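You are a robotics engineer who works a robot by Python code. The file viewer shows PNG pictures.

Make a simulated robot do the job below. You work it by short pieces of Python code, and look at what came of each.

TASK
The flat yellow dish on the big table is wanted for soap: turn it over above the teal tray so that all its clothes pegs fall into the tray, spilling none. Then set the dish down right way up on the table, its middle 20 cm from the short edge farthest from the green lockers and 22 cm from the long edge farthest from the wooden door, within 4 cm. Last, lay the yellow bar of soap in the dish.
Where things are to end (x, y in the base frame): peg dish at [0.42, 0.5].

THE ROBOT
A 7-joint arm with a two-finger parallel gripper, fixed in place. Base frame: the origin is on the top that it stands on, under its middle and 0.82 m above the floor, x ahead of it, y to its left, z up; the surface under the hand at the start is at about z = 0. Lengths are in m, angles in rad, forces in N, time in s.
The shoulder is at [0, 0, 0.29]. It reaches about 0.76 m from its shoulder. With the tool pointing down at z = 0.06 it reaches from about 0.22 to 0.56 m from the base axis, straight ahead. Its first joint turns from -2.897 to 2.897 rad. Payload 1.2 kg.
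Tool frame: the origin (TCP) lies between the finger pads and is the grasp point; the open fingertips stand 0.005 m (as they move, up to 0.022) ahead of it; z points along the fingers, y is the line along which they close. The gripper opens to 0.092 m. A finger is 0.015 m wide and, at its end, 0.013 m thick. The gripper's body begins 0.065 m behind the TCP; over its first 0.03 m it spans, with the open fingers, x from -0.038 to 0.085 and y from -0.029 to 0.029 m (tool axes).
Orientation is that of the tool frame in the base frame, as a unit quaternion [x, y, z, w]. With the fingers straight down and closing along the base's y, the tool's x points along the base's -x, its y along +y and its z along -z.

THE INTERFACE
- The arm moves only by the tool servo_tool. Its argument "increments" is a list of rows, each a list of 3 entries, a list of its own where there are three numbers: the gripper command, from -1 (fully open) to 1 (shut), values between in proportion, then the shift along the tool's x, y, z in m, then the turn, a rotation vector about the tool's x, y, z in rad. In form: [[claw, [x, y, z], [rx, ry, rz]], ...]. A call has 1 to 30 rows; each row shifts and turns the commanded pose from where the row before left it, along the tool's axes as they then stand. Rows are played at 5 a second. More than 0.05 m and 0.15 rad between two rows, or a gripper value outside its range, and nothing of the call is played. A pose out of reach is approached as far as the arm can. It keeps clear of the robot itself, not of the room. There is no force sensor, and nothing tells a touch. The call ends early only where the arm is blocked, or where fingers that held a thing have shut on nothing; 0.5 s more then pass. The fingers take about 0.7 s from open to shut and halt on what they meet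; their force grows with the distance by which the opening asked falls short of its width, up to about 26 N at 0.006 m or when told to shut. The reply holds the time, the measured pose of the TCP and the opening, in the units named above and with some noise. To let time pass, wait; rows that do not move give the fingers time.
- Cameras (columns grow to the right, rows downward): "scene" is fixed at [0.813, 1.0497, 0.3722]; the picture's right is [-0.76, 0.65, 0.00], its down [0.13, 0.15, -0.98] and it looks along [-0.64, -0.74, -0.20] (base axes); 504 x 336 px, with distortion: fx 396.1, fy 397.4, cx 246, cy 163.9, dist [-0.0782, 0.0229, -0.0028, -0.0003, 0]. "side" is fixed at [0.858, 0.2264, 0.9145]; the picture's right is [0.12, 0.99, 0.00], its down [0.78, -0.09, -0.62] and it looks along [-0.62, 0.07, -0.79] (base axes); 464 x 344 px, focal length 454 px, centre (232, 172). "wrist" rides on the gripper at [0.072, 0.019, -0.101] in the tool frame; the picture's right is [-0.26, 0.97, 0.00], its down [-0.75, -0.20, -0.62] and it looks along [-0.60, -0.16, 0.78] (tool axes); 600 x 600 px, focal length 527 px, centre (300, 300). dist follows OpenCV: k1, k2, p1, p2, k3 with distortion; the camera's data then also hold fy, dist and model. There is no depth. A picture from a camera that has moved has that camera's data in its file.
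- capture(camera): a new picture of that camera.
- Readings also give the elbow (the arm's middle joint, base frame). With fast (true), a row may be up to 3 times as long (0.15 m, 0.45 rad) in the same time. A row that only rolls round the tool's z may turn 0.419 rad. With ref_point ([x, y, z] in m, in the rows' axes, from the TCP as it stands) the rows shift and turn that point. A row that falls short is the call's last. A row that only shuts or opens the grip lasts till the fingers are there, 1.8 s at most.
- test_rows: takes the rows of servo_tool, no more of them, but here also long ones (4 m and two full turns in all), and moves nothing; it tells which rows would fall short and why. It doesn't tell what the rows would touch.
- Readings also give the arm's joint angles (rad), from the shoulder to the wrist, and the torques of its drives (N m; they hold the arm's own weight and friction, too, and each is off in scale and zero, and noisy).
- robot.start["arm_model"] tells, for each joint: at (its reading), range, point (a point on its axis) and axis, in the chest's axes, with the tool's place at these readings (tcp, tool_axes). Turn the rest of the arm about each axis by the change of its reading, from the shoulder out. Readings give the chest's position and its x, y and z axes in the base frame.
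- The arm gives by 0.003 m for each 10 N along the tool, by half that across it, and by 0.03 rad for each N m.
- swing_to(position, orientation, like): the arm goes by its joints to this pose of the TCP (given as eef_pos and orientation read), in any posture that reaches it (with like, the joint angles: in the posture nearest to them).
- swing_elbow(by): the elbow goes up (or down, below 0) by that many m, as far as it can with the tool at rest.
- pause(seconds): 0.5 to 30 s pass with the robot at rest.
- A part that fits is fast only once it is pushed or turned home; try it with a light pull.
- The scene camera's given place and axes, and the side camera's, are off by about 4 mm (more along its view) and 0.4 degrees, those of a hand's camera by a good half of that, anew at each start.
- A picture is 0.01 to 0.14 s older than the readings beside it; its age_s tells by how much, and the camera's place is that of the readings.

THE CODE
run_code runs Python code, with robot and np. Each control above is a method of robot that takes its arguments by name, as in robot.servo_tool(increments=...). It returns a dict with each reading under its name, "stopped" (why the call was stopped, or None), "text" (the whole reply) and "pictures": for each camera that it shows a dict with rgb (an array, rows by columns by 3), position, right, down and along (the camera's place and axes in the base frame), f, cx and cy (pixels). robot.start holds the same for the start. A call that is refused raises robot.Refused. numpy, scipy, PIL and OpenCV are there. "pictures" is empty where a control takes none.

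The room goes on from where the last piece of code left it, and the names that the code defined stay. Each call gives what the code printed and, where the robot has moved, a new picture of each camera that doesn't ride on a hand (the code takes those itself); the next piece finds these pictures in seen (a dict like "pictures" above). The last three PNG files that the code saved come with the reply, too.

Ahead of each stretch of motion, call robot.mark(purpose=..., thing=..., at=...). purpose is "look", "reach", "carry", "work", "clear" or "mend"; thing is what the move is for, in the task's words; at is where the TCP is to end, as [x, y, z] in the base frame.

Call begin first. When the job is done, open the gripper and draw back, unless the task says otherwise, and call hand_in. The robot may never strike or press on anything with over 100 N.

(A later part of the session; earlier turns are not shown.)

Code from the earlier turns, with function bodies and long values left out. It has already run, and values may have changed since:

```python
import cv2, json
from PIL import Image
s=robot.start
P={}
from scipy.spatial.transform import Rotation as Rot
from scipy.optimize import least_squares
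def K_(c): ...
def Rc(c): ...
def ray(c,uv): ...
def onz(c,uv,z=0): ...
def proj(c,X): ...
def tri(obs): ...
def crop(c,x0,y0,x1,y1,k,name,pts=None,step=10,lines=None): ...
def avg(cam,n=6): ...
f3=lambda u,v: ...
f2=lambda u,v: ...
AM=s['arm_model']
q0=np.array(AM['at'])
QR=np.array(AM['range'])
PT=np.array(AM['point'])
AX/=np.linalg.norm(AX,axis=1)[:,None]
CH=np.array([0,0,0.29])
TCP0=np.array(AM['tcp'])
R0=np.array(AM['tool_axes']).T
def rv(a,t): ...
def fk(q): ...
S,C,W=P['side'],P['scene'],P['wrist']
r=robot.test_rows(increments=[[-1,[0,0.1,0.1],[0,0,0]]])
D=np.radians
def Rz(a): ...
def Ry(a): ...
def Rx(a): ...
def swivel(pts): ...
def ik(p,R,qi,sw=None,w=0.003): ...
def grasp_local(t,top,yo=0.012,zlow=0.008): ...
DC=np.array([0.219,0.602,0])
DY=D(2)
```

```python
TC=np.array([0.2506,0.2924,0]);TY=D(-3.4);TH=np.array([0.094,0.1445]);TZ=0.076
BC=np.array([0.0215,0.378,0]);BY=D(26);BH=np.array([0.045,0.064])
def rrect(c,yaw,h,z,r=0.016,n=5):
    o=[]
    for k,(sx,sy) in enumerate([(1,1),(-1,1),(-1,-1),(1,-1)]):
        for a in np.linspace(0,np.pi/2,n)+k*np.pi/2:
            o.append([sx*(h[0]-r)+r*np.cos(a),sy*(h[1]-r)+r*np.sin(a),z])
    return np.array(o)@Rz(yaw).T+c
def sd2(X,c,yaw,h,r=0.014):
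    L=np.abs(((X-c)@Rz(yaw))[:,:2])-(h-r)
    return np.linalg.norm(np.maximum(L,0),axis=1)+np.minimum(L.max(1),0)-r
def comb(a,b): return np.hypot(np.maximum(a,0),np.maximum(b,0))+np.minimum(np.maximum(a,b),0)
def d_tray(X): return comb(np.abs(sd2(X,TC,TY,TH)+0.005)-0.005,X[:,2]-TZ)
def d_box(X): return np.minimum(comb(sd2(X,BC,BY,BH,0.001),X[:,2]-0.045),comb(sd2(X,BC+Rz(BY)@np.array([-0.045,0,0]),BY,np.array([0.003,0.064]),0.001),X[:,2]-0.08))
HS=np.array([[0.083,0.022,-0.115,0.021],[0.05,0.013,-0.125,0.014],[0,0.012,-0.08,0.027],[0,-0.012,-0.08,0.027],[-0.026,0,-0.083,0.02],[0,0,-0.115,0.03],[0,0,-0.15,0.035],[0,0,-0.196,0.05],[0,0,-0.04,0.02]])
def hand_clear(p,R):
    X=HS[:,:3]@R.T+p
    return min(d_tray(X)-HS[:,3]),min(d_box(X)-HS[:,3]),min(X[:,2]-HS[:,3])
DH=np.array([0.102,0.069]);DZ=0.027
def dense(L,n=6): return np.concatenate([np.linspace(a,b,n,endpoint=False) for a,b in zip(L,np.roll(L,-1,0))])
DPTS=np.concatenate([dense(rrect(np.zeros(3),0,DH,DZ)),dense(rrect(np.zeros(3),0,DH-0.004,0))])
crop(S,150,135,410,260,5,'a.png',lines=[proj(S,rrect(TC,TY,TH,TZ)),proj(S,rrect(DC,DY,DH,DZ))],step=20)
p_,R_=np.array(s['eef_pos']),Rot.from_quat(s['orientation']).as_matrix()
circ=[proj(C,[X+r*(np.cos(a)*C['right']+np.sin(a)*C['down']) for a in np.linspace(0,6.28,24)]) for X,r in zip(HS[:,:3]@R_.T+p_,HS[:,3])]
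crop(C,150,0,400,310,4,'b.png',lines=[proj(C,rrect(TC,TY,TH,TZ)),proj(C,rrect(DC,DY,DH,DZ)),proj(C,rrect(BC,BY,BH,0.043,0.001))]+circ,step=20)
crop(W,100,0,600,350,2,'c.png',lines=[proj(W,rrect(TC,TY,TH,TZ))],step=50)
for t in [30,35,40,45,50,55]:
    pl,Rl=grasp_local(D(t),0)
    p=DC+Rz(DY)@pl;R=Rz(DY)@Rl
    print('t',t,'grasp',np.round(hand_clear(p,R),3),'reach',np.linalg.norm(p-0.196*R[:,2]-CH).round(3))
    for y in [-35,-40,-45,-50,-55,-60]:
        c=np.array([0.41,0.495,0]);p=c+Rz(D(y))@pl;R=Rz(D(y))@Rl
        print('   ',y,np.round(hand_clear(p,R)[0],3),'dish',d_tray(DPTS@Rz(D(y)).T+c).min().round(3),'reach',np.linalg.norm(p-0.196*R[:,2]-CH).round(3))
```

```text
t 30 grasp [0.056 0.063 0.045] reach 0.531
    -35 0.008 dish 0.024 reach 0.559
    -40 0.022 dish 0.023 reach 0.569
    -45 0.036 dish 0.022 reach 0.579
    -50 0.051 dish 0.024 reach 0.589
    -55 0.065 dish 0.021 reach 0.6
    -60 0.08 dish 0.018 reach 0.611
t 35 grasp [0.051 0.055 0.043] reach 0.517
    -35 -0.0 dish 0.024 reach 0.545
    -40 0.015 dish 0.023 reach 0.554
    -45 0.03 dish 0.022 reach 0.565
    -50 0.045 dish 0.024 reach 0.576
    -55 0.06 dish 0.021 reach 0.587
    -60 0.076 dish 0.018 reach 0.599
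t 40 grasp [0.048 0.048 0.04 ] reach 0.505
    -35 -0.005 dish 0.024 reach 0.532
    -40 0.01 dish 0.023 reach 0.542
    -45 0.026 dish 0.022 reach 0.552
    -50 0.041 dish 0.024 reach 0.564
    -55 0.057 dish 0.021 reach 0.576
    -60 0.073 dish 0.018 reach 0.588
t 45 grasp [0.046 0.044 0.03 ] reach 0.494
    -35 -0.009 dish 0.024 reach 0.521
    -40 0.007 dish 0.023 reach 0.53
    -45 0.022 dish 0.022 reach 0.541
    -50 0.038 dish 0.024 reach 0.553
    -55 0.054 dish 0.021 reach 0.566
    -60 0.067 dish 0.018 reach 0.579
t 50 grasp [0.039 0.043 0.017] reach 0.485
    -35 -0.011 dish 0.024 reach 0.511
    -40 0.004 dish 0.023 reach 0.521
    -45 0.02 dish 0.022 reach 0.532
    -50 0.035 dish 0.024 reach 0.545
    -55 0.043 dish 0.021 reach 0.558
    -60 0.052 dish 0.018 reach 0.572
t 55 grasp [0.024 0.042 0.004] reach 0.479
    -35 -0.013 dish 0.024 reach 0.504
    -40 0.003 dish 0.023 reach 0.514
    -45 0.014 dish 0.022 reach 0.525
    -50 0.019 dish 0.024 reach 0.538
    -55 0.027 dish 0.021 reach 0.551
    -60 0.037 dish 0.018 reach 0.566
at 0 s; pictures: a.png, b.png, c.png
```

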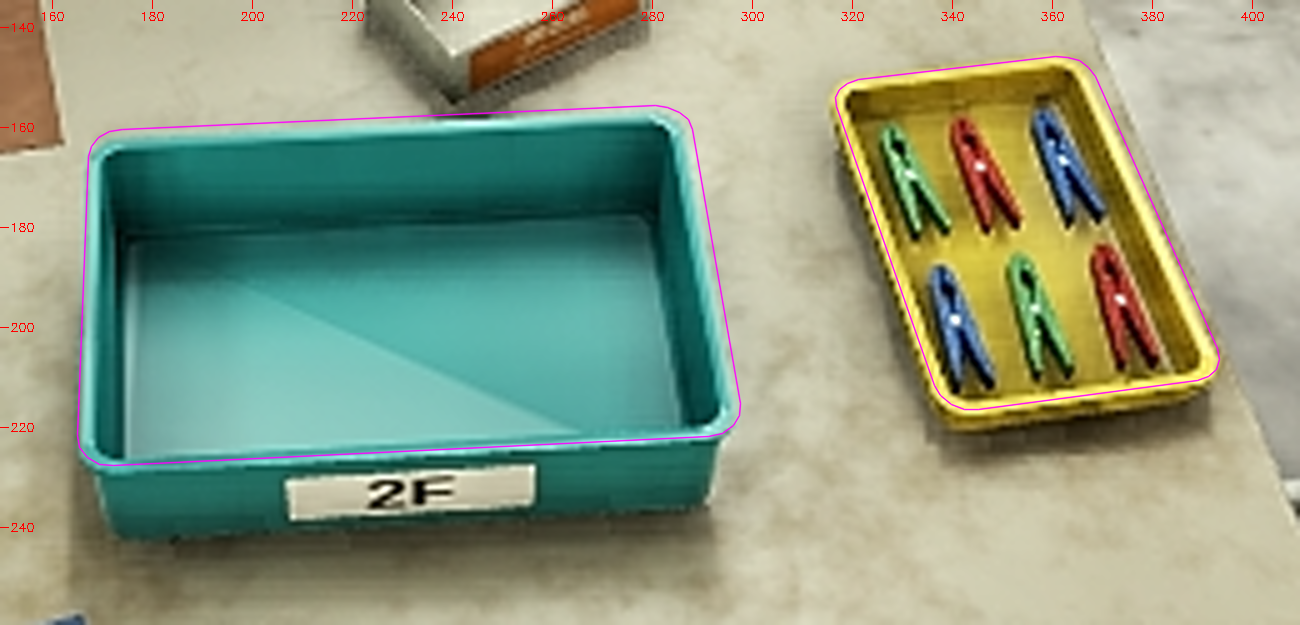

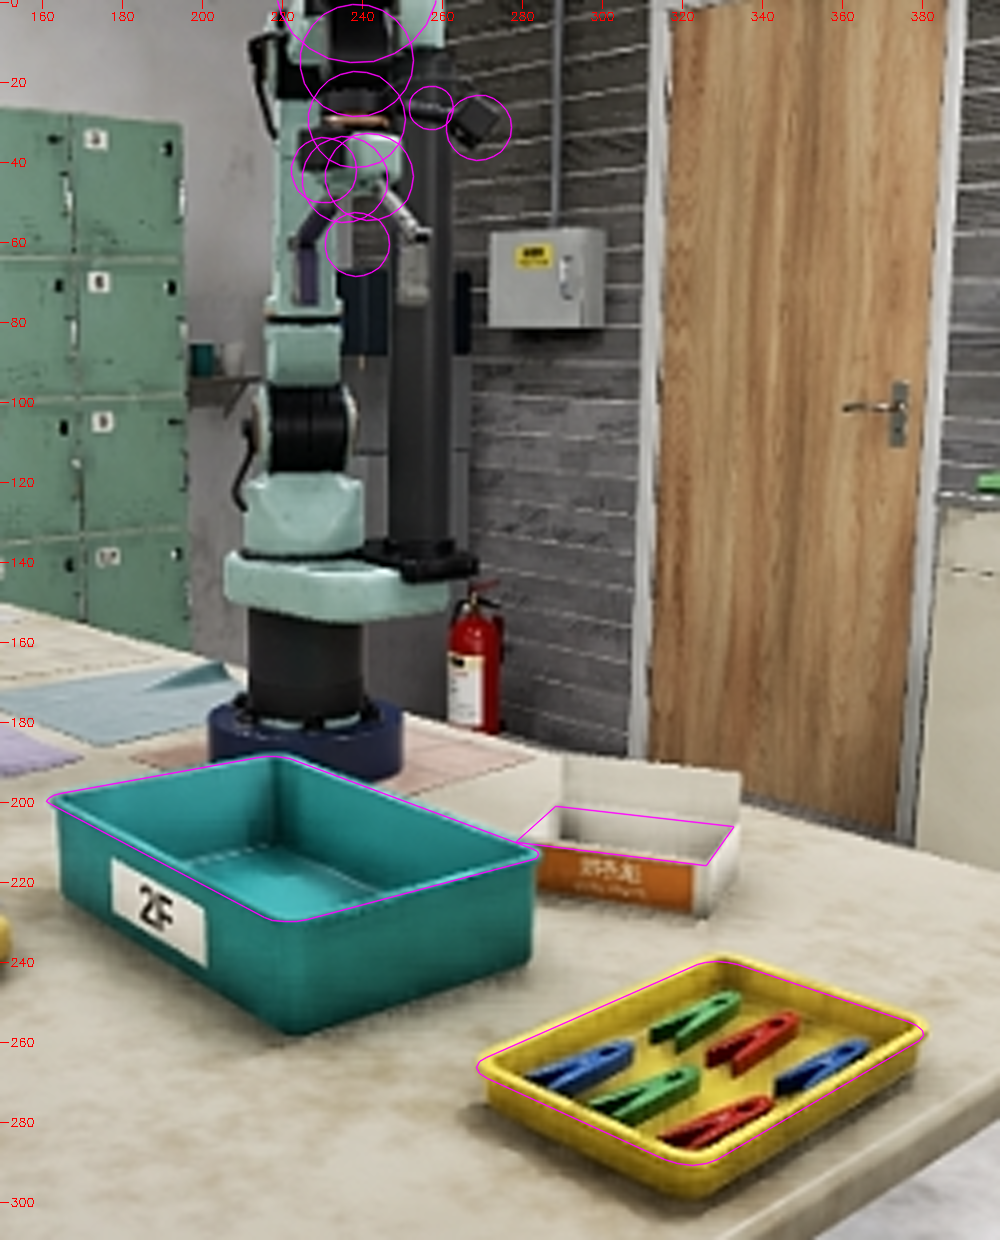

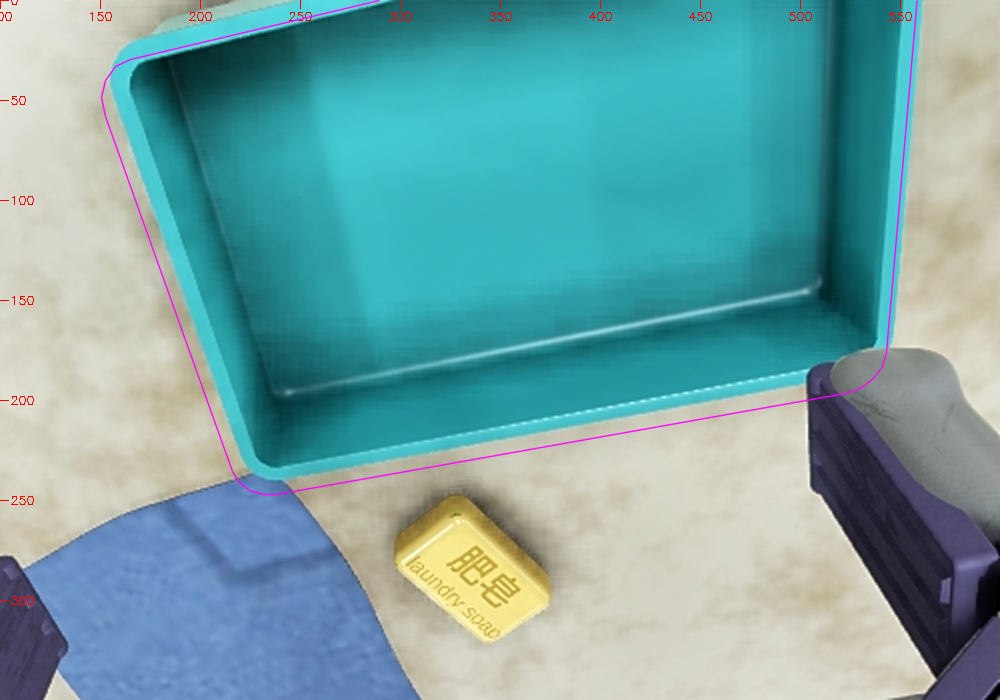

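```python
pl,Rl=grasp_local(D(45),0)
LIP=np.array([DH[0],0,DZ])
def dish_lip(L,psi,th,be=0):
    Rd=Rz(D(psi))@Rx(D(be))@Ry(D(th)); return np.array(L)-Rd@LIP,Rd
def tool_of(c,Rd): return c+Rd@pl,Rd@Rl
for psi in [-30,-45,-60]:
    q=np.array([-1.2,1,0,1.3,0,0,0.])
    print('psi',psi)
    for th,lz in [(0,.14),(30,.11),(60,.085),(90,.07),(110,.07),(130,.09),(145,.14),(160,.21),(175,.27)]:
        c,Rd=dish_lip([0.26,0.31,lz],psi,th);p,R=tool_of(c,Rd)
        q,e=ik(p,R,q,0.);pts=fk(q)[2]
        print(th,q.round(2),round(e,4),'sw',round(np.degrees(swivel(pts))),'wr',pts[5].round(2),np.round(hand_clear(p,R),3),d_tray(DPTS@Rd.T+c).min().round(3))
```

```text
psi -30
0 [-1.49  0.55  0.11  2.26  0.45 -0.36  0.52] 0.0 sw 0 wr [0.02 0.29 0.28] [0.109 0.064 0.143] 0.037
30 [-1.2   0.31 -0.11  2.37 -0.38 -0.39  0.3 ] 0.0 sw 0 wr [0.1  0.24 0.33] [0.148 0.144 0.216] 0.037
60 [-0.76  0.46 -0.29  2.29 -1.22 -0.17  0.12] 0.0 sw 0 wr [0.21 0.18 0.33] [0.176 0.221 0.25 ] 0.036
90 [-0.08  0.83  0.17  2.   -1.47  0.1   0.31] 0.0002 sw 18 wr [0.31 0.12 0.27] [0.145 0.278 0.22 ] 0.04
110 [ 0.2   1.18  0.46  1.73 -1.47  0.27  0.59] 0.0005 sw 38 wr [0.36 0.09 0.21] [0.099 0.308 0.16 ] 0.041
130 [ 0.33  1.5   0.68  1.48 -1.47  0.38  0.92] 0.0009 sw 57 wr [0.4  0.07 0.15] [0.074 0.335 0.103] 0.044
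145 [ 0.38  1.62  0.8   1.41 -1.47  0.35  1.14] 0.0011 sw 67 wr [0.4  0.07 0.14] [0.073 0.356 0.09 ] 0.079
160 [ 0.4   1.63  0.85  1.46 -1.47  0.2   1.3 ] 0.0011 sw 70 wr [0.4  0.07 0.15] [0.07  0.369 0.096] 0.142
175 [ 0.41  1.64  0.88  1.58 -1.47  0.03  1.37] 0.001 sw 73 wr [0.37 0.09 0.15] [0.053 0.346 0.098] 0.198
psi -45
0 [-1.49  0.68  0.13  1.97  0.61 -0.12  0.66] 0.0 sw 0 wr [0.02 0.35 0.28] [0.094 0.067 0.143] 0.037
30 [-1.26  0.38  0.01  2.22  0.02 -0.37  0.7 ] 0.0 sw 0 wr [0.09 0.29 0.33] [0.144 0.145 0.216] 0.033
60 [-0.89  0.4  -0.25  2.35 -0.96 -0.48  0.35] 0.0 sw 0 wr [0.18 0.2  0.33] [0.175 0.208 0.25 ] 0.027
90 [-0.14  0.75  0.11  2.25 -1.47 -0.2   0.14] 0.0002 sw 15 wr [0.26 0.11 0.27] [0.147 0.269 0.22 ] 0.031
110 [ 0.24  1.09  0.39  2.07 -1.47  0.02  0.27] 0.0004 sw 34 wr [0.3  0.07 0.21] [0.102 0.294 0.16 ] 0.027
130 [ 0.44  1.4   0.57  1.87 -1.47  0.17  0.52] 0.0006 sw 51 wr [0.33 0.05 0.15] [0.074 0.319 0.103] 0.034
145 [ 0.52  1.53  0.7   1.82 -1.47  0.17  0.72] 0.0007 sw 61 wr [0.34 0.04 0.14] [0.072 0.34  0.09 ] 0.073
160 [ 0.57  1.6   0.8   1.86 -1.47  0.08  0.87] 0.0009 sw 69 wr [0.33 0.05 0.15] [0.07  0.343 0.096] 0.139
175 [ 0.59  1.69  0.89  1.93 -1.47 -0.03  0.93] 0.001 sw 78 wr [0.31 0.06 0.15] [0.057 0.32  0.098] 0.196
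psi -60
0 [-1.45  0.83  0.16  1.65  0.76  0.11  0.69] 0.0 sw 0 wr [0.04 0.41 0.28] [0.085 0.091 0.143] 0.037
30 [-1.29  0.49  0.08  2.03  0.33 -0.25  0.97] 0.0 sw 0 wr [0.09 0.33 0.33] [0.14  0.158 0.216] 0.03
60 [-1.    0.34 -0.14  2.34 -0.47 -0.69  0.78] 0.0 sw 0 wr [0.15 0.22 0.33] [0.175 0.205 0.25 ] 0.023
90 [-0.14  0.74  0.19  2.45 -1.47 -0.55 -0.05] 0.0004 sw 19 wr [0.21 0.12 0.27] [0.146 0.247 0.22 ] 0.019
110 [ 0.32  1.12  0.46  2.36 -1.47 -0.22 -0.09] 0.0006 sw 40 wr [0.24 0.07 0.21] [0.106 0.277 0.16 ] 0.017
130 [ 0.55  1.43  0.56  2.21 -1.47  0.02  0.09] 0.0007 sw 55 wr [0.26 0.04 0.15] [0.084 0.298 0.103] 0.027
145 [ 0.66  1.58  0.67  2.16 -1.47  0.07  0.27] 0.0008 sw 65 wr [0.26 0.03 0.14] [0.083 0.318 0.09 ] 0.07
160 [ 0.72  1.68  0.79  2.19 -1.47  0.03  0.4 ] 0.001 sw 76 wr [0.26 0.04 0.15] [0.08  0.312 0.096] 0.137
175 [ 0.74  1.85  0.9   2.23 -1.47 -0.02  0.44] 0.0013 sw 90 wr [0.25 0.06 0.15] [0.064 0.289 0.098] 0.195
at 0 s; pictures: none, as the robot has not moved
```

```python
import time
def hinge(x): return np.maximum(x,0)
def dish_of(p,R):
    Rd=R@Rl.T; return p-Rd@pl,Rd
def angs(Rd):
    return Rot.from_matrix(Rd).as_euler('ZXY',degrees=True)
def solve_knot(th,qp,lz,bew=0.002):
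    def f(q):
        p,R,pts,_=fk(q);c,Rd=dish_of(p,R);psi,be,t=angs(Rd)
        if t<-90:t+=360
        cor=np.array([[DH[0],0.062,DZ],[DH[0],-0.062,DZ]])@Rd.T+c
        out=Rz(D(psi))@np.array([1,0,0.])
        land=np.concatenate([cor,cor+0.03*out])
        X=DPTS@Rd.T+c
        r=[[0.02*(t-th)],[bew*be],[0.15*swivel(pts)],0.02*(q-qp),
           (10 if 20<th<140 else 1)*hinge(sd2(land,TC,TY,TH)+0.032),
           [2*(cor[:,2].min()-lz)],20*hinge(0.035-np.array(hand_clear(p,R))),[20*hinge(0.02-d_tray(X).min())],
           2*hinge(np.abs(q[4])-1.15)[None],2*hinge(q[3]-2.4)[None],2*hinge(np.abs(q[5])-1.7)[None],2*hinge(np.abs(q[6])-2.8)[None]]
        return np.concatenate(r)
    return least_squares(f,qp,max_nfev=100).x
t0=time.time()
q=np.array([-1.45,.83,.16,1.65,.76,.11,.69])
for th,lz in [(0,.14),(15,.125),(30,.11),(45,.1),(60,.09),(75,.085),(90,.085),(105,.085),(120,.085),(135,.1),(150,.17),(165,.24),(178,.29)]:
    q=solve_knot(th,q,lz);p,R,pts,_=fk(q);c,Rd=dish_of(p,R)
    print(angs(Rd).round(),'lip',(c+Rd@LIP).round(3),q.round(2),'sw',round(np.degrees(swivel(pts))),'wr',pts[5].round(2),np.round(hand_clear(p,R),3)[0],d_tray(DPTS@Rd.T+c).min().round(3))
print(time.time()-t0)
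```

```text
[-58.  -0.   0.] lip [0.246 0.319 0.14 ] [-1.49  0.83  0.16  1.65  0.77  0.11  0.7 ] sw 0 wr [0.02 0.42 0.28] 0.093 0.037
[-63.   0.  15.] lip [0.246 0.353 0.125] [-1.43  0.79  0.14  1.56  0.64  0.1   0.84] sw 0 wr [0.05 0.43 0.31] 0.13 0.028
[-66.  -0.  30.] lip [0.248 0.367 0.111] [-1.35  0.68  0.11  1.67  0.48 -0.05  1.02] sw 0 wr [0.08 0.41 0.33] 0.152 0.02
[-67.  -1.  45.] lip [0.248 0.362 0.104] [-1.24  0.51  0.08  1.91  0.28 -0.28  1.17] sw 0 wr [0.11 0.35 0.35] 0.172 0.02
[-69.  -4.  60.] lip [0.248 0.358 0.096] [-1.09  0.4   0.03  2.08  0.02 -0.5   1.24] sw 1 wr [0.15 0.3  0.35] 0.19 0.02
[-69.  -2.  75.] lip [0.249 0.362 0.089] [-0.99  0.38 -0.07  2.29 -0.32 -0.87  1.14] sw 0 wr [0.16 0.24 0.32] 0.188 0.02
[-78.  -6.  90.] lip [0.251 0.373 0.092] [-0.91  0.42 -0.12  2.35 -0.46 -1.09  1.27] sw 0 wr [0.17 0.21 0.31] 0.18 0.02
[-84. -10. 105.] lip [0.254 0.395 0.096] [-0.89  0.54 -0.15  2.4  -0.59 -1.4   1.38] sw 0 wr [0.17 0.2  0.27] 0.148 0.022
[-87. -24. 120.] lip [0.26  0.399 0.11 ] [-0.79  0.61 -0.22  2.4  -0.81 -1.44  1.55] sw 0 wr [0.19 0.17 0.26] 0.135 0.021
[-85. -37. 135.] lip [0.266 0.397 0.139] [-0.68  0.67 -0.28  2.4  -1.09 -1.38  1.63] sw -1 wr [0.21 0.15 0.26] 0.13 0.033
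[-77. -26. 150.] lip [0.28  0.417 0.199] [-0.69  0.64 -0.11  2.4  -0.18 -1.7   2.54] sw -2 wr [0.21 0.15 0.24] 0.115 0.096
[-69. -27. 165.] lip [0.281 0.414 0.27 ] [-0.63  0.57 -0.07  2.4  -0.13 -1.7   2.8 ] sw -1 wr [0.21 0.14 0.26] 0.131 0.166
[-63. -27. 178.] lip [0.282 0.41  0.321] [-0.63  0.55 -0.12  2.4  -0.36 -1.7   2.8 ] sw -1 wr [0.21 0.14 0.26] 0.139 0.215
1.537994623184204
at 0 s; pictures: none, as the robot has not moved
```

```python
from scipy.sparse import lil_matrix
def knot_res(q,th,lz,sww):
    p,R,pts,_=fk(q);c,Rd=dish_of(p,R);psi,be,t=angs(Rd)
    if t<-90:t+=360
    cor=np.array([[DH[0],0.062,DZ],[DH[0],-0.062,DZ]])@Rd.T+c
    out=Rz(D(psi))@np.array([1,0,0.])
    land=np.concatenate([cor,cor+0.035*out]);X=DPTS@Rd.T+c
    return np.concatenate([[0.03*(t-th)],[0.006*be],[sww*swivel(pts)],
       (15 if 20<th else 1)*hinge(sd2(land,TC,TY,TH)+0.032),
       [(3 if th<=130 else 0.7)*(cor[:,2].mean()-lz)],20*hinge(0.04-np.array(hand_clear(p,R))),[20*hinge(0.02-d_tray(X).min())],
       3*hinge(np.array([abs(q[4])-1.2,q[3]-2.4,abs(q[5])-1.3,abs(q[6])-2.8]))])
def opt_path(KN,Q0,sww=0.5):
    n=len(KN);m=len(knot_res(Q0[0],*KN[0],sww))
    def f(x):
        Q=x.reshape(n,7)
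        return np.concatenate([knot_res(Q[i],*KN[i],sww) for i in range(n)]+[0.4*np.diff(Q,2,axis=0).ravel(),0.05*np.diff(Q,1,axis=0).ravel()])
    sp=lil_matrix((n*m+7*(2*n-3),7*n))
    for i in range(n): sp[i*m:(i+1)*m,7*i:7*i+7]=1
    for k in range(7*(n-2)):
        for d in range(3): sp[n*m+k,k+7*d]=1
    for k in range(7*(n-1)):
        for d in range(2): sp[n*m+7*(n-2)+k,k+7*d]=1
    return least_squares(f,Q0.ravel(),jac_sparsity=sp,max_nfev=150).x.reshape(n,7)
def show(q):
    p,R,pts,_=fk(q);c,Rd=dish_of(p,R)
    print(angs(Rd).round(),'tilt',round(np.degrees(np.arccos(np.clip(Rd[2,2],-1,1)))),'lip',(c+Rd@LIP).round(3),q.round(2),'sw',round(np.degrees(swivel(pts))),'wr',pts[5].round(2),np.round(min(hand_clear(p,R)),3),d_tray(DPTS@Rd.T+c).min().round(3))
KN=[(0,.135),(15,.12),(30,.105),(45,.095),(60,.085),(75,.08),(90,.08),(105,.08),(118,.085),(130,.1),(142,.14),(155,.19)]
Q0=np.linspace([-1.49,.83,.16,1.65,.77,.11,.7],[-.6,.5,-.2,2.4,-1.1,-1.3,1.6],len(KN))
Q=opt_path(KN,Q0)
for q in Q: show(q)
```

```text
[-93.  -0.   0.] tilt 0 lip [0.234 0.204 0.135] [-1.29  0.89  0.19  1.56  1.01  0.33  0.93] sw 0 wr [0.11 0.41 0.28] 0.073 0.033
[-92.  -0.  15.] tilt 15 lip [0.244 0.224 0.12 ] [-1.26  0.73  0.18  1.73  0.86  0.16  1.12] sw 0 wr [0.11 0.38 0.31] 0.106 0.028
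[-88.  -2.  30.] tilt 30 lip [0.247 0.255 0.106] [-1.23  0.58  0.16  1.89  0.69 -0.03  1.29] sw 0 wr [0.11 0.35 0.33] 0.138 0.022
[-81.  -2.  45.] tilt 45 lip [0.247 0.298 0.099] [-1.2   0.46  0.13  2.03  0.5  -0.28  1.38] sw 0 wr [0.11 0.32 0.34] 0.167 0.02
[-76.  -1.  60.] tilt 60 lip [0.248 0.341 0.095] [-1.14  0.39  0.08  2.16  0.28 -0.58  1.42] sw 0 wr [0.13 0.29 0.34] 0.186 0.02
[-75.  -1.  75.] tilt 75 lip [0.249 0.366 0.089] [-1.05  0.39  0.01  2.27  0.04 -0.88  1.43] sw 0 wr [0.14 0.25 0.32] 0.186 0.02
[-78.  -4.  90.] tilt 90 lip [0.252 0.388 0.095] [-0.96  0.43 -0.06  2.33 -0.21 -1.14  1.45] sw 0 wr [0.16 0.22 0.3 ] 0.177 0.02
[-83. -13. 104.] tilt 104 lip [0.254 0.394 0.097] [-0.85  0.51 -0.12  2.37 -0.48 -1.28  1.5 ] sw 0 wr [0.18 0.2  0.28] 0.157 0.02
[-85. -25. 117.] tilt 114 lip [0.257 0.397 0.105] [-0.74  0.59 -0.17  2.36 -0.73 -1.31  1.58] sw 1 wr [0.2  0.18 0.27] 0.143 0.02
[-83. -33. 128.] tilt 121 lip [0.262 0.396 0.137] [-0.64  0.6  -0.21  2.37 -0.93 -1.27  1.64] sw 1 wr [0.21 0.15 0.27] 0.146 0.035
[-75. -33. 141.] tilt 131 lip [0.26  0.391 0.236] [-0.56  0.41 -0.26  2.41 -1.08 -1.14  1.69] sw 1 wr [0.22 0.13 0.32] 0.198 0.129
[-68. -21. 154.] tilt 147 lip [0.251 0.38  0.383] [-0.5   0.14 -0.28  2.4  -1.2  -1.08  1.76] sw 1 wr [0.21 0.1  0.39] 0.271 0.287
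at 0 s; pictures: none, as the robot has not moved
```

```python
def knot_res(q,th,lz,sww):
    p,R,pts,_=fk(q);c,Rd=dish_of(p,R);psi,be,t=angs(Rd)
    if t<-90:t+=360
    cor=np.array([[DH[0],0.062,DZ],[DH[0],-0.062,DZ]])@Rd.T+c
    out=Rz(D(psi))@np.array([1,0,0.])
    land=np.concatenate([cor,cor+0.035*out]);X=DPTS@Rd.T+c
    return np.concatenate([[0.03*(t-th)],[0.008*be],[sww*swivel(pts)],
       (15 if 20<th else 1)*hinge(sd2(land,TC,TY,TH)+0.032),
       [(4 if th<=130 else 1.5)*(cor[:,2].mean()-lz)],20*hinge(0.04-np.array(hand_clear(p,R))),[20*hinge(0.02-d_tray(X).min())],
       3*hinge(np.array([abs(q[4])-1.3,q[3]-2.42,abs(q[5])-1.85,abs(q[6])-2.8]))])
RES=[]
for sww,qa,qe in [(0.5,[-1.49,.83,.16,1.65,.77,.11,.7],[-.69,.64,-.11,2.4,-.18,-1.7,2.5]),(0.03,[-1.49,.83,.16,1.65,.77,.11,.7],[-.69,.64,-.11,2.4,-.18,-1.7,2.5]),(0.03,[-1.49,.55,.11,2.26,.45,-.36,.52],[.4,1.6,.85,1.46,-1.3,.2,1.3])]:
    Q=opt_path(KN,np.linspace(qa,qe,len(KN)),sww);RES.append(Q);print(sww)
    for q in Q: show(q)
```

```text
0.5
[-79.  -2.   0.] tilt 2 lip [0.242 0.222 0.136] [-1.37  0.8   0.16  1.73  0.86  0.23  0.9 ] sw -1 wr [0.07 0.39 0.28] 0.071 0.031
[-86.   1.  15.] tilt 15 lip [0.243 0.214 0.12 ] [-1.29  0.67  0.18  1.87  0.82  0.07  1.15] sw 0 wr [0.09 0.36 0.31] 0.108 0.026
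[-92.   2.  30.] tilt 30 lip [0.246 0.216 0.105] [-1.22  0.55  0.19  2.02  0.8  -0.1   1.39] sw 0 wr [0.11 0.32 0.32] 0.142 0.023
[-94.   2.  45.] tilt 45 lip [0.248 0.239 0.094] [-1.16  0.46  0.21  2.16  0.8  -0.31  1.62] sw 1 wr [0.11 0.29 0.33] 0.165 0.022
[-93.   1.  60.] tilt 60 lip [0.249 0.276 0.084] [-1.11  0.42  0.24  2.28  0.8  -0.57  1.84] sw 1 wr [0.11 0.26 0.33] 0.174 0.02
[-89.  -1.  75.] tilt 75 lip [0.251 0.323 0.079] [-1.04  0.43  0.24  2.37  0.8  -0.88  2.06] sw 1 wr [0.12 0.24 0.31] 0.176 0.02
[-84.  -3.  90.] tilt 90 lip [0.252 0.365 0.081] [-0.93  0.5   0.23  2.41  0.78 -1.23  2.26] sw 0 wr [0.14 0.21 0.29] 0.162 0.022
[-80.  -6. 105.] tilt 105 lip [0.253 0.391 0.09 ] [-0.81  0.59  0.19  2.42  0.73 -1.54  2.45] sw 0 wr [0.17 0.19 0.26] 0.135 0.02
[-78. -12. 117.] tilt 117 lip [0.252 0.39  0.09 ] [-0.7   0.71  0.14  2.43  0.63 -1.76  2.61] sw -1 wr [0.19 0.16 0.23] 0.104 0.02
[-78. -18. 129.] tilt 127 lip [0.253 0.39  0.104] [-0.62  0.77  0.1   2.43  0.49 -1.85  2.72] sw -1 wr [0.2  0.14 0.21] 0.085 0.025
[-77. -25. 141.] tilt 135 lip [0.256 0.391 0.128] [-0.58  0.8   0.06  2.43  0.31 -1.86  2.79] sw -1 wr [0.2  0.13 0.2 ] 0.078 0.035
[-75. -32. 153.] tilt 139 lip [0.26  0.391 0.151] [-0.55  0.83  0.04  2.44  0.09 -1.86  2.81] sw 1 wr [0.19 0.12 0.19] 0.07 0.048
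0.03
[-83.  -1.   0.] tilt 1 lip [0.243 0.218 0.135] [-1.55  0.82 -0.15  1.7   0.67  0.33  1.01] sw -12 wr [0.09 0.4  0.28] 0.072 0.032
[-88.   1.  15.] tilt 15 lip [0.243 0.212 0.12 ] [-1.51  0.68 -0.15  1.87  0.64  0.14  1.23] sw -10 wr [0.1  0.36 0.31] 0.109 0.026
[-92.   1.  30.] tilt 30 lip [0.246 0.216 0.106] [-1.48  0.55 -0.17  2.03  0.63 -0.06  1.44] sw -9 wr [0.11 0.33 0.32] 0.143 0.023
[-94.   1.  45.] tilt 45 lip [0.247 0.238 0.094] [-1.47  0.45 -0.19  2.17  0.62 -0.29  1.65] sw -9 wr [0.11 0.29 0.33] 0.166 0.022
[-92.  -0.  60.] tilt 60 lip [0.249 0.275 0.084] [-1.46  0.4  -0.22  2.3   0.6  -0.56  1.85] sw -9 wr [0.11 0.26 0.33] 0.175 0.02
[-88.  -1.  75.] tilt 75 lip [0.251 0.321 0.079] [-1.44  0.42 -0.27  2.38  0.56 -0.88  2.05] sw -10 wr [0.12 0.23 0.31] 0.177 0.02
[-83.  -3.  90.] tilt 90 lip [0.252 0.364 0.081] [-1.38  0.51 -0.35  2.42  0.47 -1.23  2.24] sw -13 wr [0.14 0.21 0.29] 0.162 0.022
[-79.  -6. 105.] tilt 105 lip [0.252 0.391 0.09 ] [-1.3   0.63 -0.45  2.43  0.33 -1.54  2.43] sw -18 wr [0.17 0.18 0.26] 0.135 0.019
[-77. -12. 117.] tilt 117 lip [0.252 0.389 0.09 ] [-1.23  0.79 -0.56  2.43  0.14 -1.76  2.59] sw -24 wr [0.19 0.15 0.23] 0.104 0.02
[-77. -18. 129.] tilt 127 lip [0.252 0.389 0.106] [-1.19  0.89 -0.66  2.42 -0.08 -1.85  2.71] sw -29 wr [0.2  0.13 0.21] 0.088 0.026
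[-76. -25. 141.] tilt 135 lip [0.256 0.39  0.133] [-1.19  0.96 -0.75  2.43 -0.33 -1.86  2.78] sw -32 wr [0.2  0.12 0.21] 0.082 0.039
[-73. -31. 154.] tilt 140 lip [0.26  0.39  0.157] [-1.19  1.03 -0.81  2.44 -0.62 -1.86  2.81] sw -34 wr [0.2  0.12 0.2 ] 0.075 0.054
0.03
[-8. -2.  0.] tilt 2 lip [0.28  0.348 0.137] [-1.16  0.47  0.17  2.42 -0.02 -0.5  -0.14] sw 5 wr [0.06 0.25 0.28] 0.086 0.032
[-14.   0.  15.] tilt 15 lip [0.276 0.344 0.119] [-0.96  0.41  0.24  2.38 -0.25 -0.38 -0.09] sw 7 wr [0.09 0.25 0.31] 0.11 0.026
[-18.   0.  30.] tilt 30 lip [0.266 0.342 0.105] [-0.74  0.39  0.3   2.33 -0.48 -0.28 -0.02] sw 9 wr [0.13 0.24 0.33] 0.144 0.02
[-23.   0.  45.] tilt 45 lip [0.262 0.339 0.094] [-0.51  0.42  0.35  2.28 -0.7  -0.18  0.06] sw 12 wr [0.17 0.23 0.33] 0.162 0.02
[-27.  -0.  60.] tilt 60 lip [0.257 0.337 0.085] [-0.3   0.51  0.4   2.22 -0.9  -0.11  0.13] sw 17 wr [0.21 0.21 0.33] 0.176 0.02
[-30.  -0.  75.] tilt 75 lip [0.251 0.339 0.08 ] [-0.11  0.66  0.45  2.15 -1.06 -0.04  0.2 ] sw 23 wr [0.26 0.18 0.31] 0.184 0.02
[-33.   0.  90.] tilt 90 lip [0.245 0.344 0.079] [ 0.05  0.84  0.51  2.07 -1.19  0.02  0.27] sw 31 wr [0.29 0.15 0.28] 0.153 0.021
[-36.  -0. 105.] tilt 105 lip [0.237 0.347 0.08 ] [ 0.18  1.05  0.57  2.   -1.26  0.07  0.35] sw 40 wr [0.31 0.13 0.24] 0.113 0.024
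[-38.  -1. 118.] tilt 118 lip [0.235 0.348 0.086] [ 0.29  1.25  0.64  1.94 -1.3   0.11  0.43] sw 49 wr [0.32 0.11 0.2 ] 0.078 0.031
[-41.  -2. 130.] tilt 130 lip [0.236 0.348 0.102] [ 0.39  1.42  0.72  1.89 -1.3   0.15  0.52] sw 58 wr [0.33 0.09 0.17] 0.056 0.041
[-42.  -1. 142.] tilt 142 lip [0.24  0.347 0.139] [ 0.47  1.56  0.82  1.85 -1.3   0.17  0.64] sw 68 wr [0.33 0.08 0.15] 0.048 0.071
[-43.   1. 155.] tilt 155 lip [0.249 0.337 0.186] [ 0.56  1.7   0.92  1.83 -1.3   0.18  0.77] sw 78 wr [0.33 0.07 0.14] 0.046 0.118
at 0 s; pictures: none, as the robot has not moved
```

```python
from scipy.interpolate import PchipInterpolator, CubicSpline
from scipy.spatial.transform import Slerp
cmd=[np.array(s['eef_pos']),Rot.from_quat(s['orientation']).as_matrix()]
def rows_of(poses,g,start=None):
    p,R=start or cmd; out=[]
    for i,(p2,R2) in enumerate(poses):
        gi=g[i] if hasattr(g,'__len__') else g
        out.append([float(gi),(R.T@(p2-p)).tolist(),Rot.from_matrix(R.T@R2).as_rotvec().tolist()]);p,R=p2,R2
    return out
G=tool_of(DC,Rz(DY)); PRE=(G[0]+np.array([0,-0.02,0.06]),G[1])
PL=tool_of(np.array([0.41,0.495,0]),Rz(D(-46)))
for Q in [RES[2],RES[0]]:
    ps=[PRE,G,(G[0]+[0,0,0.11],G[1])]+[fk(q)[:2] for q in Q]+[fk(q)[:2] for q in Q[-3::-3]]+[(PL[0]+[0,0,0.11],PL[1]),PL]
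    print(robot.test_rows(increments=rows_of(ps,0))['text'])
```

```text
every row is in reach
every row is in reach
at 0 s; pictures: scene, side
```

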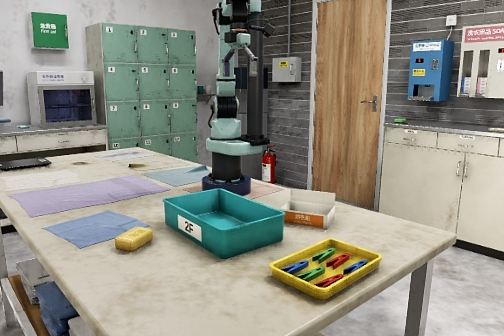

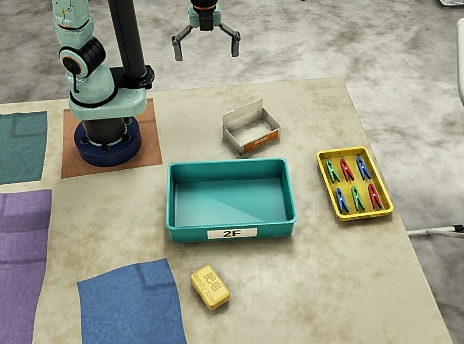

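```python
def ease(n,a=0.25):
    t=(np.arange(n)+.5)/n; v=np.minimum(1,np.minimum(t,1-t)/a); return np.cumsum(v)/v.sum()
def path(way,dp=0.035,da=0.13,start=None,nmin=3,a=0.2):
    way=[tuple(start or cmd)]+list(way)
    Ps=np.array([w[0] for w in way]);Rs=Rot.from_matrix([w[1] for w in way])
    qs=Rs.as_quat()
    for i in range(1,len(qs)):
        if qs[i]@qs[i-1]<0: qs[i]*=-1
    def seg(Ps,Rs): return np.maximum(np.linalg.norm(np.diff(Ps,axis=0),axis=1)/dp,(Rs[:-1].inv()*Rs[1:]).magnitude()/da)
    u=np.r_[0,np.cumsum(seg(Ps,Rs))]
    fp=PchipInterpolator(u,Ps);fq=PchipInterpolator(u,qs)
    uu=np.linspace(0,u[-1],400);L=np.r_[0,np.cumsum(seg(fp(uu),Rot.from_quat(fq(uu))))]
    n=max(nmin,int(np.ceil(L[-1]/(1-a))));us=np.interp(ease(n,a)*L[-1],L,uu)
    return [(fp(x),Rot.from_quat(fq(x)).as_matrix()) for x in us]
gw=lambda w:1-2*w/0.092
def state(r):
    global last,meas
    last=r; meas=(np.array(r['eef_pos']),Rot.from_quat(r['orientation']).as_matrix())
    print('stopped',r['stopped'],'t',r['time_s'],'pos',r['eef_pos'],'w',r['gripper_width'],'q',r['joint angles'],'tq',r['joint torques'],'elbow',r['elbow'])
    print('err',(meas[0]-cmd[0]).round(4),Rot.from_matrix(meas[1]@cmd[1].T).as_rotvec().round(4))
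def go(ps,g):
    rows=rows_of(ps,g)
    for i in range(0,len(rows),30):
        r=robot.servo_tool(increments=rows[i:i+30]); cmd[:]=ps[min(i+30,len(ps))-1]
        if r['stopped']: print(r['text']);break
    state(r); return r
def clr(ps): return np.min([hand_clear(*x) for x in ps],0).round(3)
ps=path([PRE],dp=0.04,da=0.14)
print(len(ps),clr(ps))
g=np.interp(np.arange(len(ps)),[0,len(ps)-4],[-1,gw(0.02)])
t=robot.test_rows(increments=rows_of(ps,g))['text'];print(t)
if t.startswith('every') and clr(ps).min()>0.04:
    robot.mark(purpose='reach',thing='yellow dish',at=G[0].round(3).tolist())
    go(ps,g)
    W1=avg('wrist');S1=avg('side');C1=avg('scene')
    crop(W1,0,0,600,600,2,'a.png',lines=[proj(W1,rrect(DC,DY,DH,DZ))],step=50)
    crop(S1,260,80,410,230,7,'b.png');crop(C1,250,130,400,310,6,'c.png')
```

```text
16 [0.05  0.066 0.09 ]
every row is in reach
stopped None t 3.9 pos [0.1198, 0.5811, 0.0899] w 0.0201 q [-1.271, 1.025, -0.007, 1.424, -0.243, -0.063, -0.255] tq [0.33, -9.72, 0.06, -3.5, -0.28, -0.51, -0.03] elbow [0.0781, 0.2516, 0.4155]
err [-0.0012  0.0008  0.001 ] [ 0.0013  0.0012 -0.0007]
at 4 s; pictures: scene, side, a.png, b.png, c.png
```

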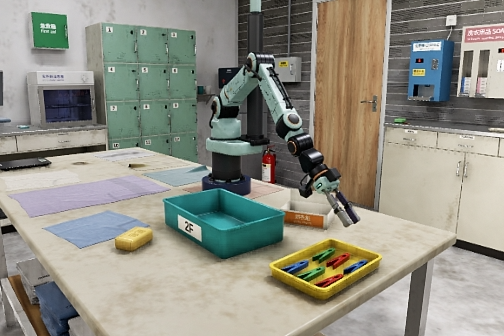

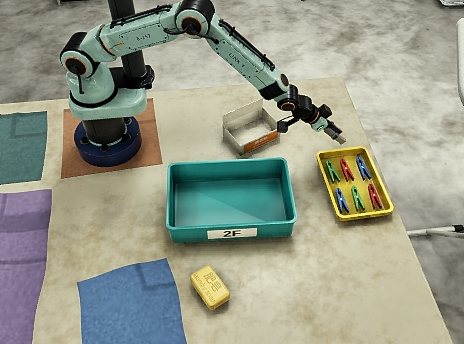

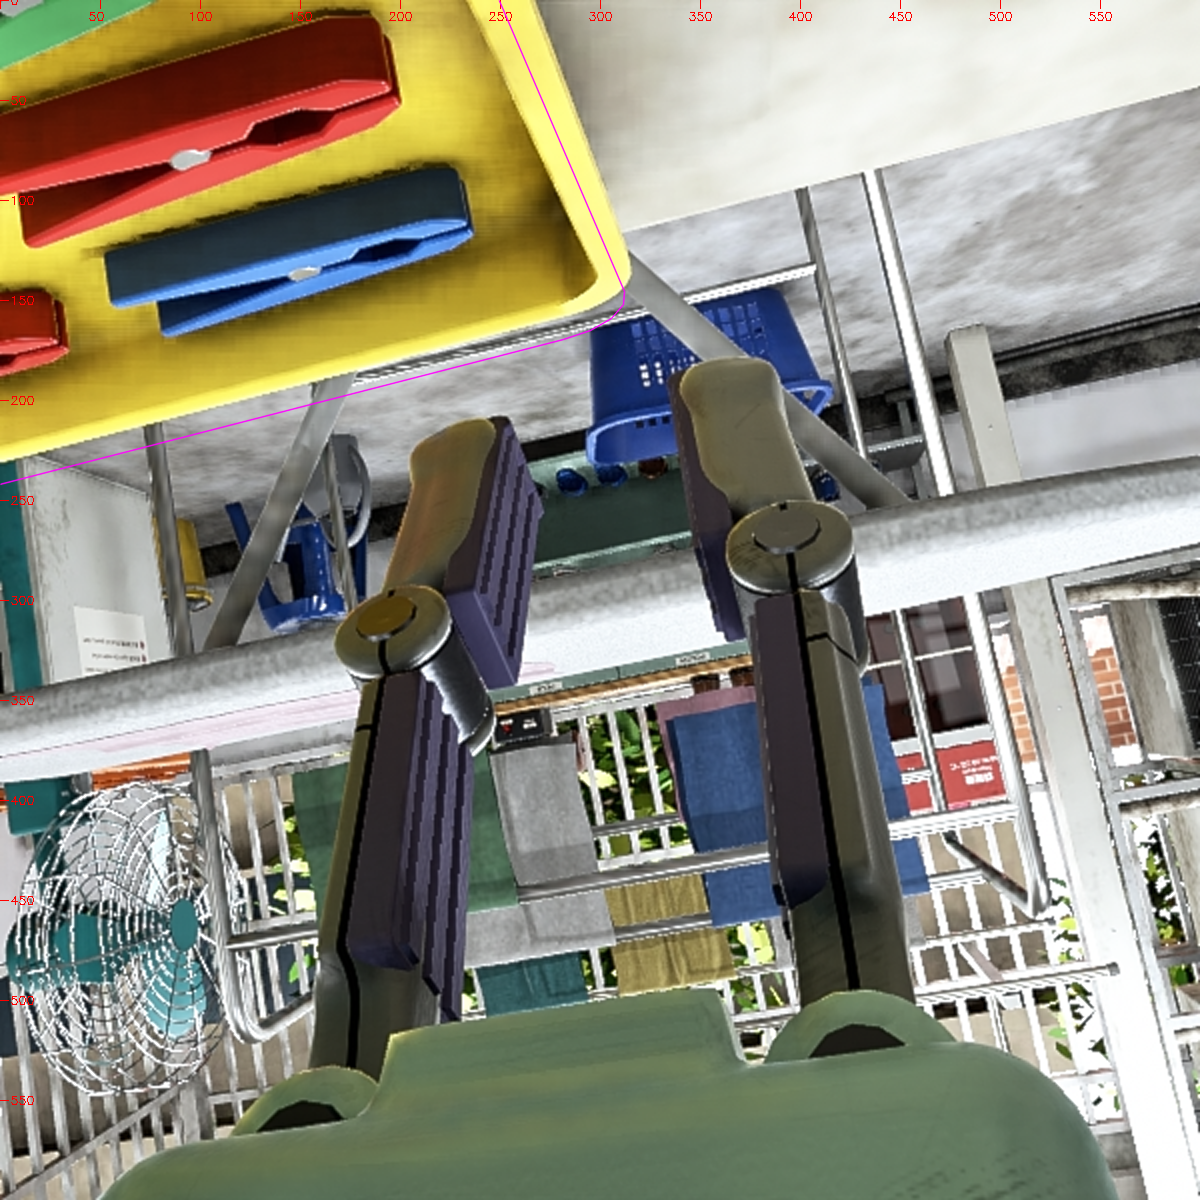

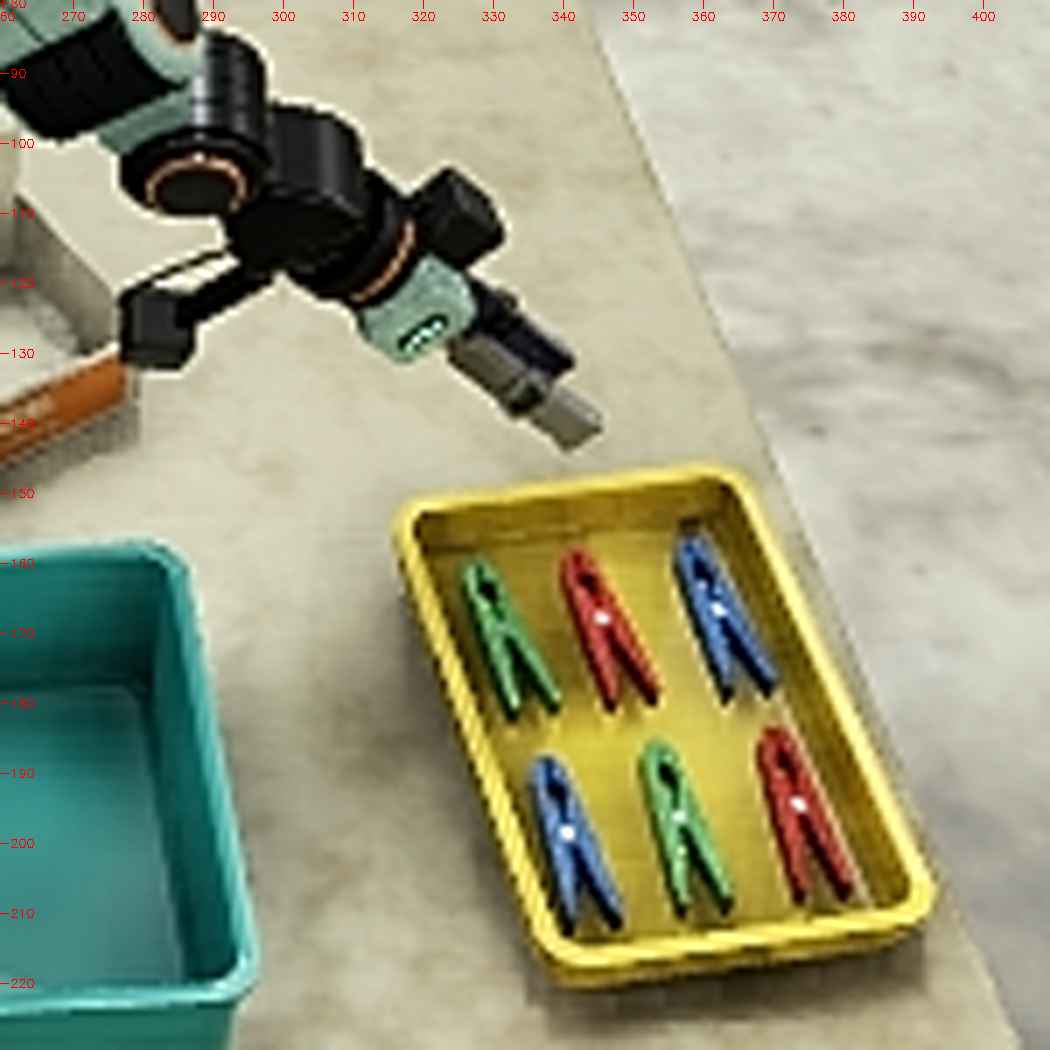

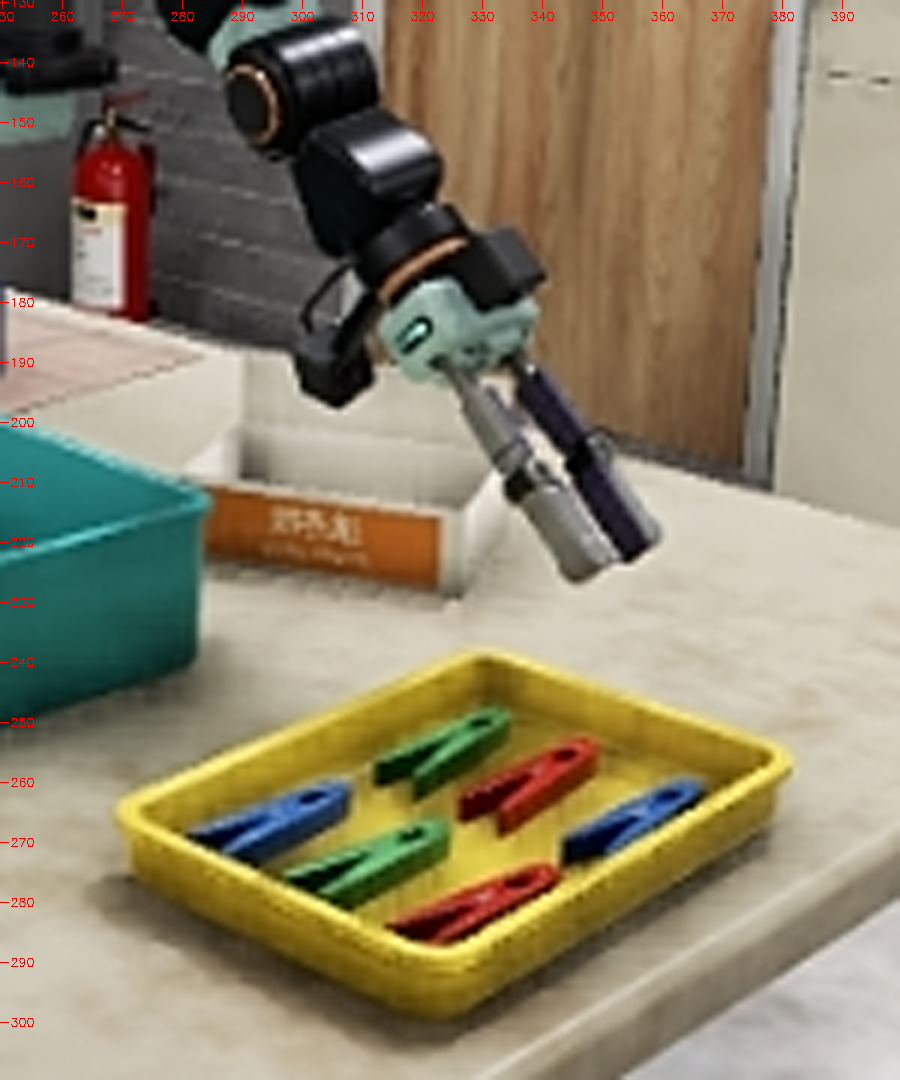

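```python
crop(W1,150,0,420,300,4,'a.png',step=20)
print(W1['position'])
for nm,a,b,c in [('r',(345.5,167.8),(339,258.5),f2(190,160)),('b',(362,166.5),(356.5,265.5),f2(305,273))]:
    print(nm,tri([(S,a),(W1,c)]),tri([(C,b),(W1,c)]))
print('table edge',[onz(W1,f2(*p),-0.002) for p in [(630,229),(1195,89)]])
for z in [0.022,0.025,0.028]:
    print(z,'outer',[onz(W1,f2(*p),z) for p in [(523,0),(626,243)]],'inner',[onz(W1,f2(*p),z) for p in [(469,0),(595,262)]])
    print('  far outer',[onz(W1,f2(*p),z) for p in [(0,460),(560,320)]])
print('heads',[onz(W1,f2(*p),0.013) for p in [(399,90),(472,225)]])
# finger pads in the tool frame
def on_tool_y(c,uv,y,pose):
    v=pose[1].T@ray(c,uv);o=pose[1].T@(c['position']-pose[0]);return o+v*(y-o[1])/v[1]
print([on_tool_y(W1,f2(*p),-0.01,meas) for p in [(511,421),(543,510),(517,686),(470,594)]])
print([on_tool_y(W1,f2(*p),0.01,meas) for p in [(667,378),(728,640)]])
tips=np.array([[sx*0.0075,y,0.022] for y in (-0.01,0.01) for sx in (1,-1)])@meas[1].T+meas[0]
crop(S1,300,110,380,180,12,'b.png',pts=proj(S1,tips));crop(C1,310,190,390,270,12,'c.png',pts=proj(C1,tips))
print(proj(W1,tips)*2)
```

```text
[0.1054 0.4565 0.1096]
r (array([0.1726, 0.5976, 0.0137]), [array([-0.1,  0.1]), array([1.4, 1.2])]) (array([0.1702, 0.5958, 0.016 ]), [array([-0.9,  0.4]), array([6.7, 3.6])])
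b (array([0.1734, 0.6406, 0.0134]), [array([-0.1,  0.2]), array([1.5, 1.3])]) (array([0.1713, 0.6393, 0.0155]), [array([-1.1,  0.7]), array([6.1, 3.9])])
table edge [array([ 0.1129,  0.6865, -0.002 ]), array([-0.0116,  0.6881, -0.002 ])]
0.022 outer [array([0.1162, 0.5724, 0.022 ]), array([0.1127, 0.6421, 0.022 ])] inner [array([0.1223, 0.5698, 0.022 ]), array([0.1193, 0.6467, 0.022 ])]
  far outer [array([0.2648, 0.6715, 0.022 ]), array([0.1307, 0.6698, 0.022 ])]
0.025 outer [array([0.1159, 0.5684, 0.025 ]), array([0.1124, 0.6357, 0.025 ])] inner [array([0.1217, 0.566 , 0.025 ]), array([0.1188, 0.6401, 0.025 ])]
  far outer [array([0.2593, 0.6641, 0.025 ]), array([0.1299, 0.6625, 0.025 ])]
0.028 outer [array([0.1155, 0.5644, 0.028 ]), array([0.1122, 0.6294, 0.028 ])] inner [array([0.1211, 0.5621, 0.028 ]), array([0.1184, 0.6336, 0.028 ])]
  far outer [array([0.2539, 0.6567, 0.028 ]), array([0.129 , 0.6552, 0.028 ])]
heads [array([0.1386, 0.5952, 0.013 ]), array([0.1398, 0.6383, 0.013 ])]
[array([ 0.012 , -0.01  ,  0.0192]), array([-0.0021, -0.01  ,  0.0189]), array([ 0.0016, -0.01  , -0.02  ]), array([ 0.016 , -0.01  , -0.0218])]
[array([0.0062, 0.01  , 0.032 ]), array([-0.0328,  0.01  ,  0.0199])]
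[[522.4261 438.7763]
 [554.5846 527.7753]
 [668.0852 403.7933]
 [691.9903 496.9223]]
at 4 s; pictures: a.png, b.png, c.png
```

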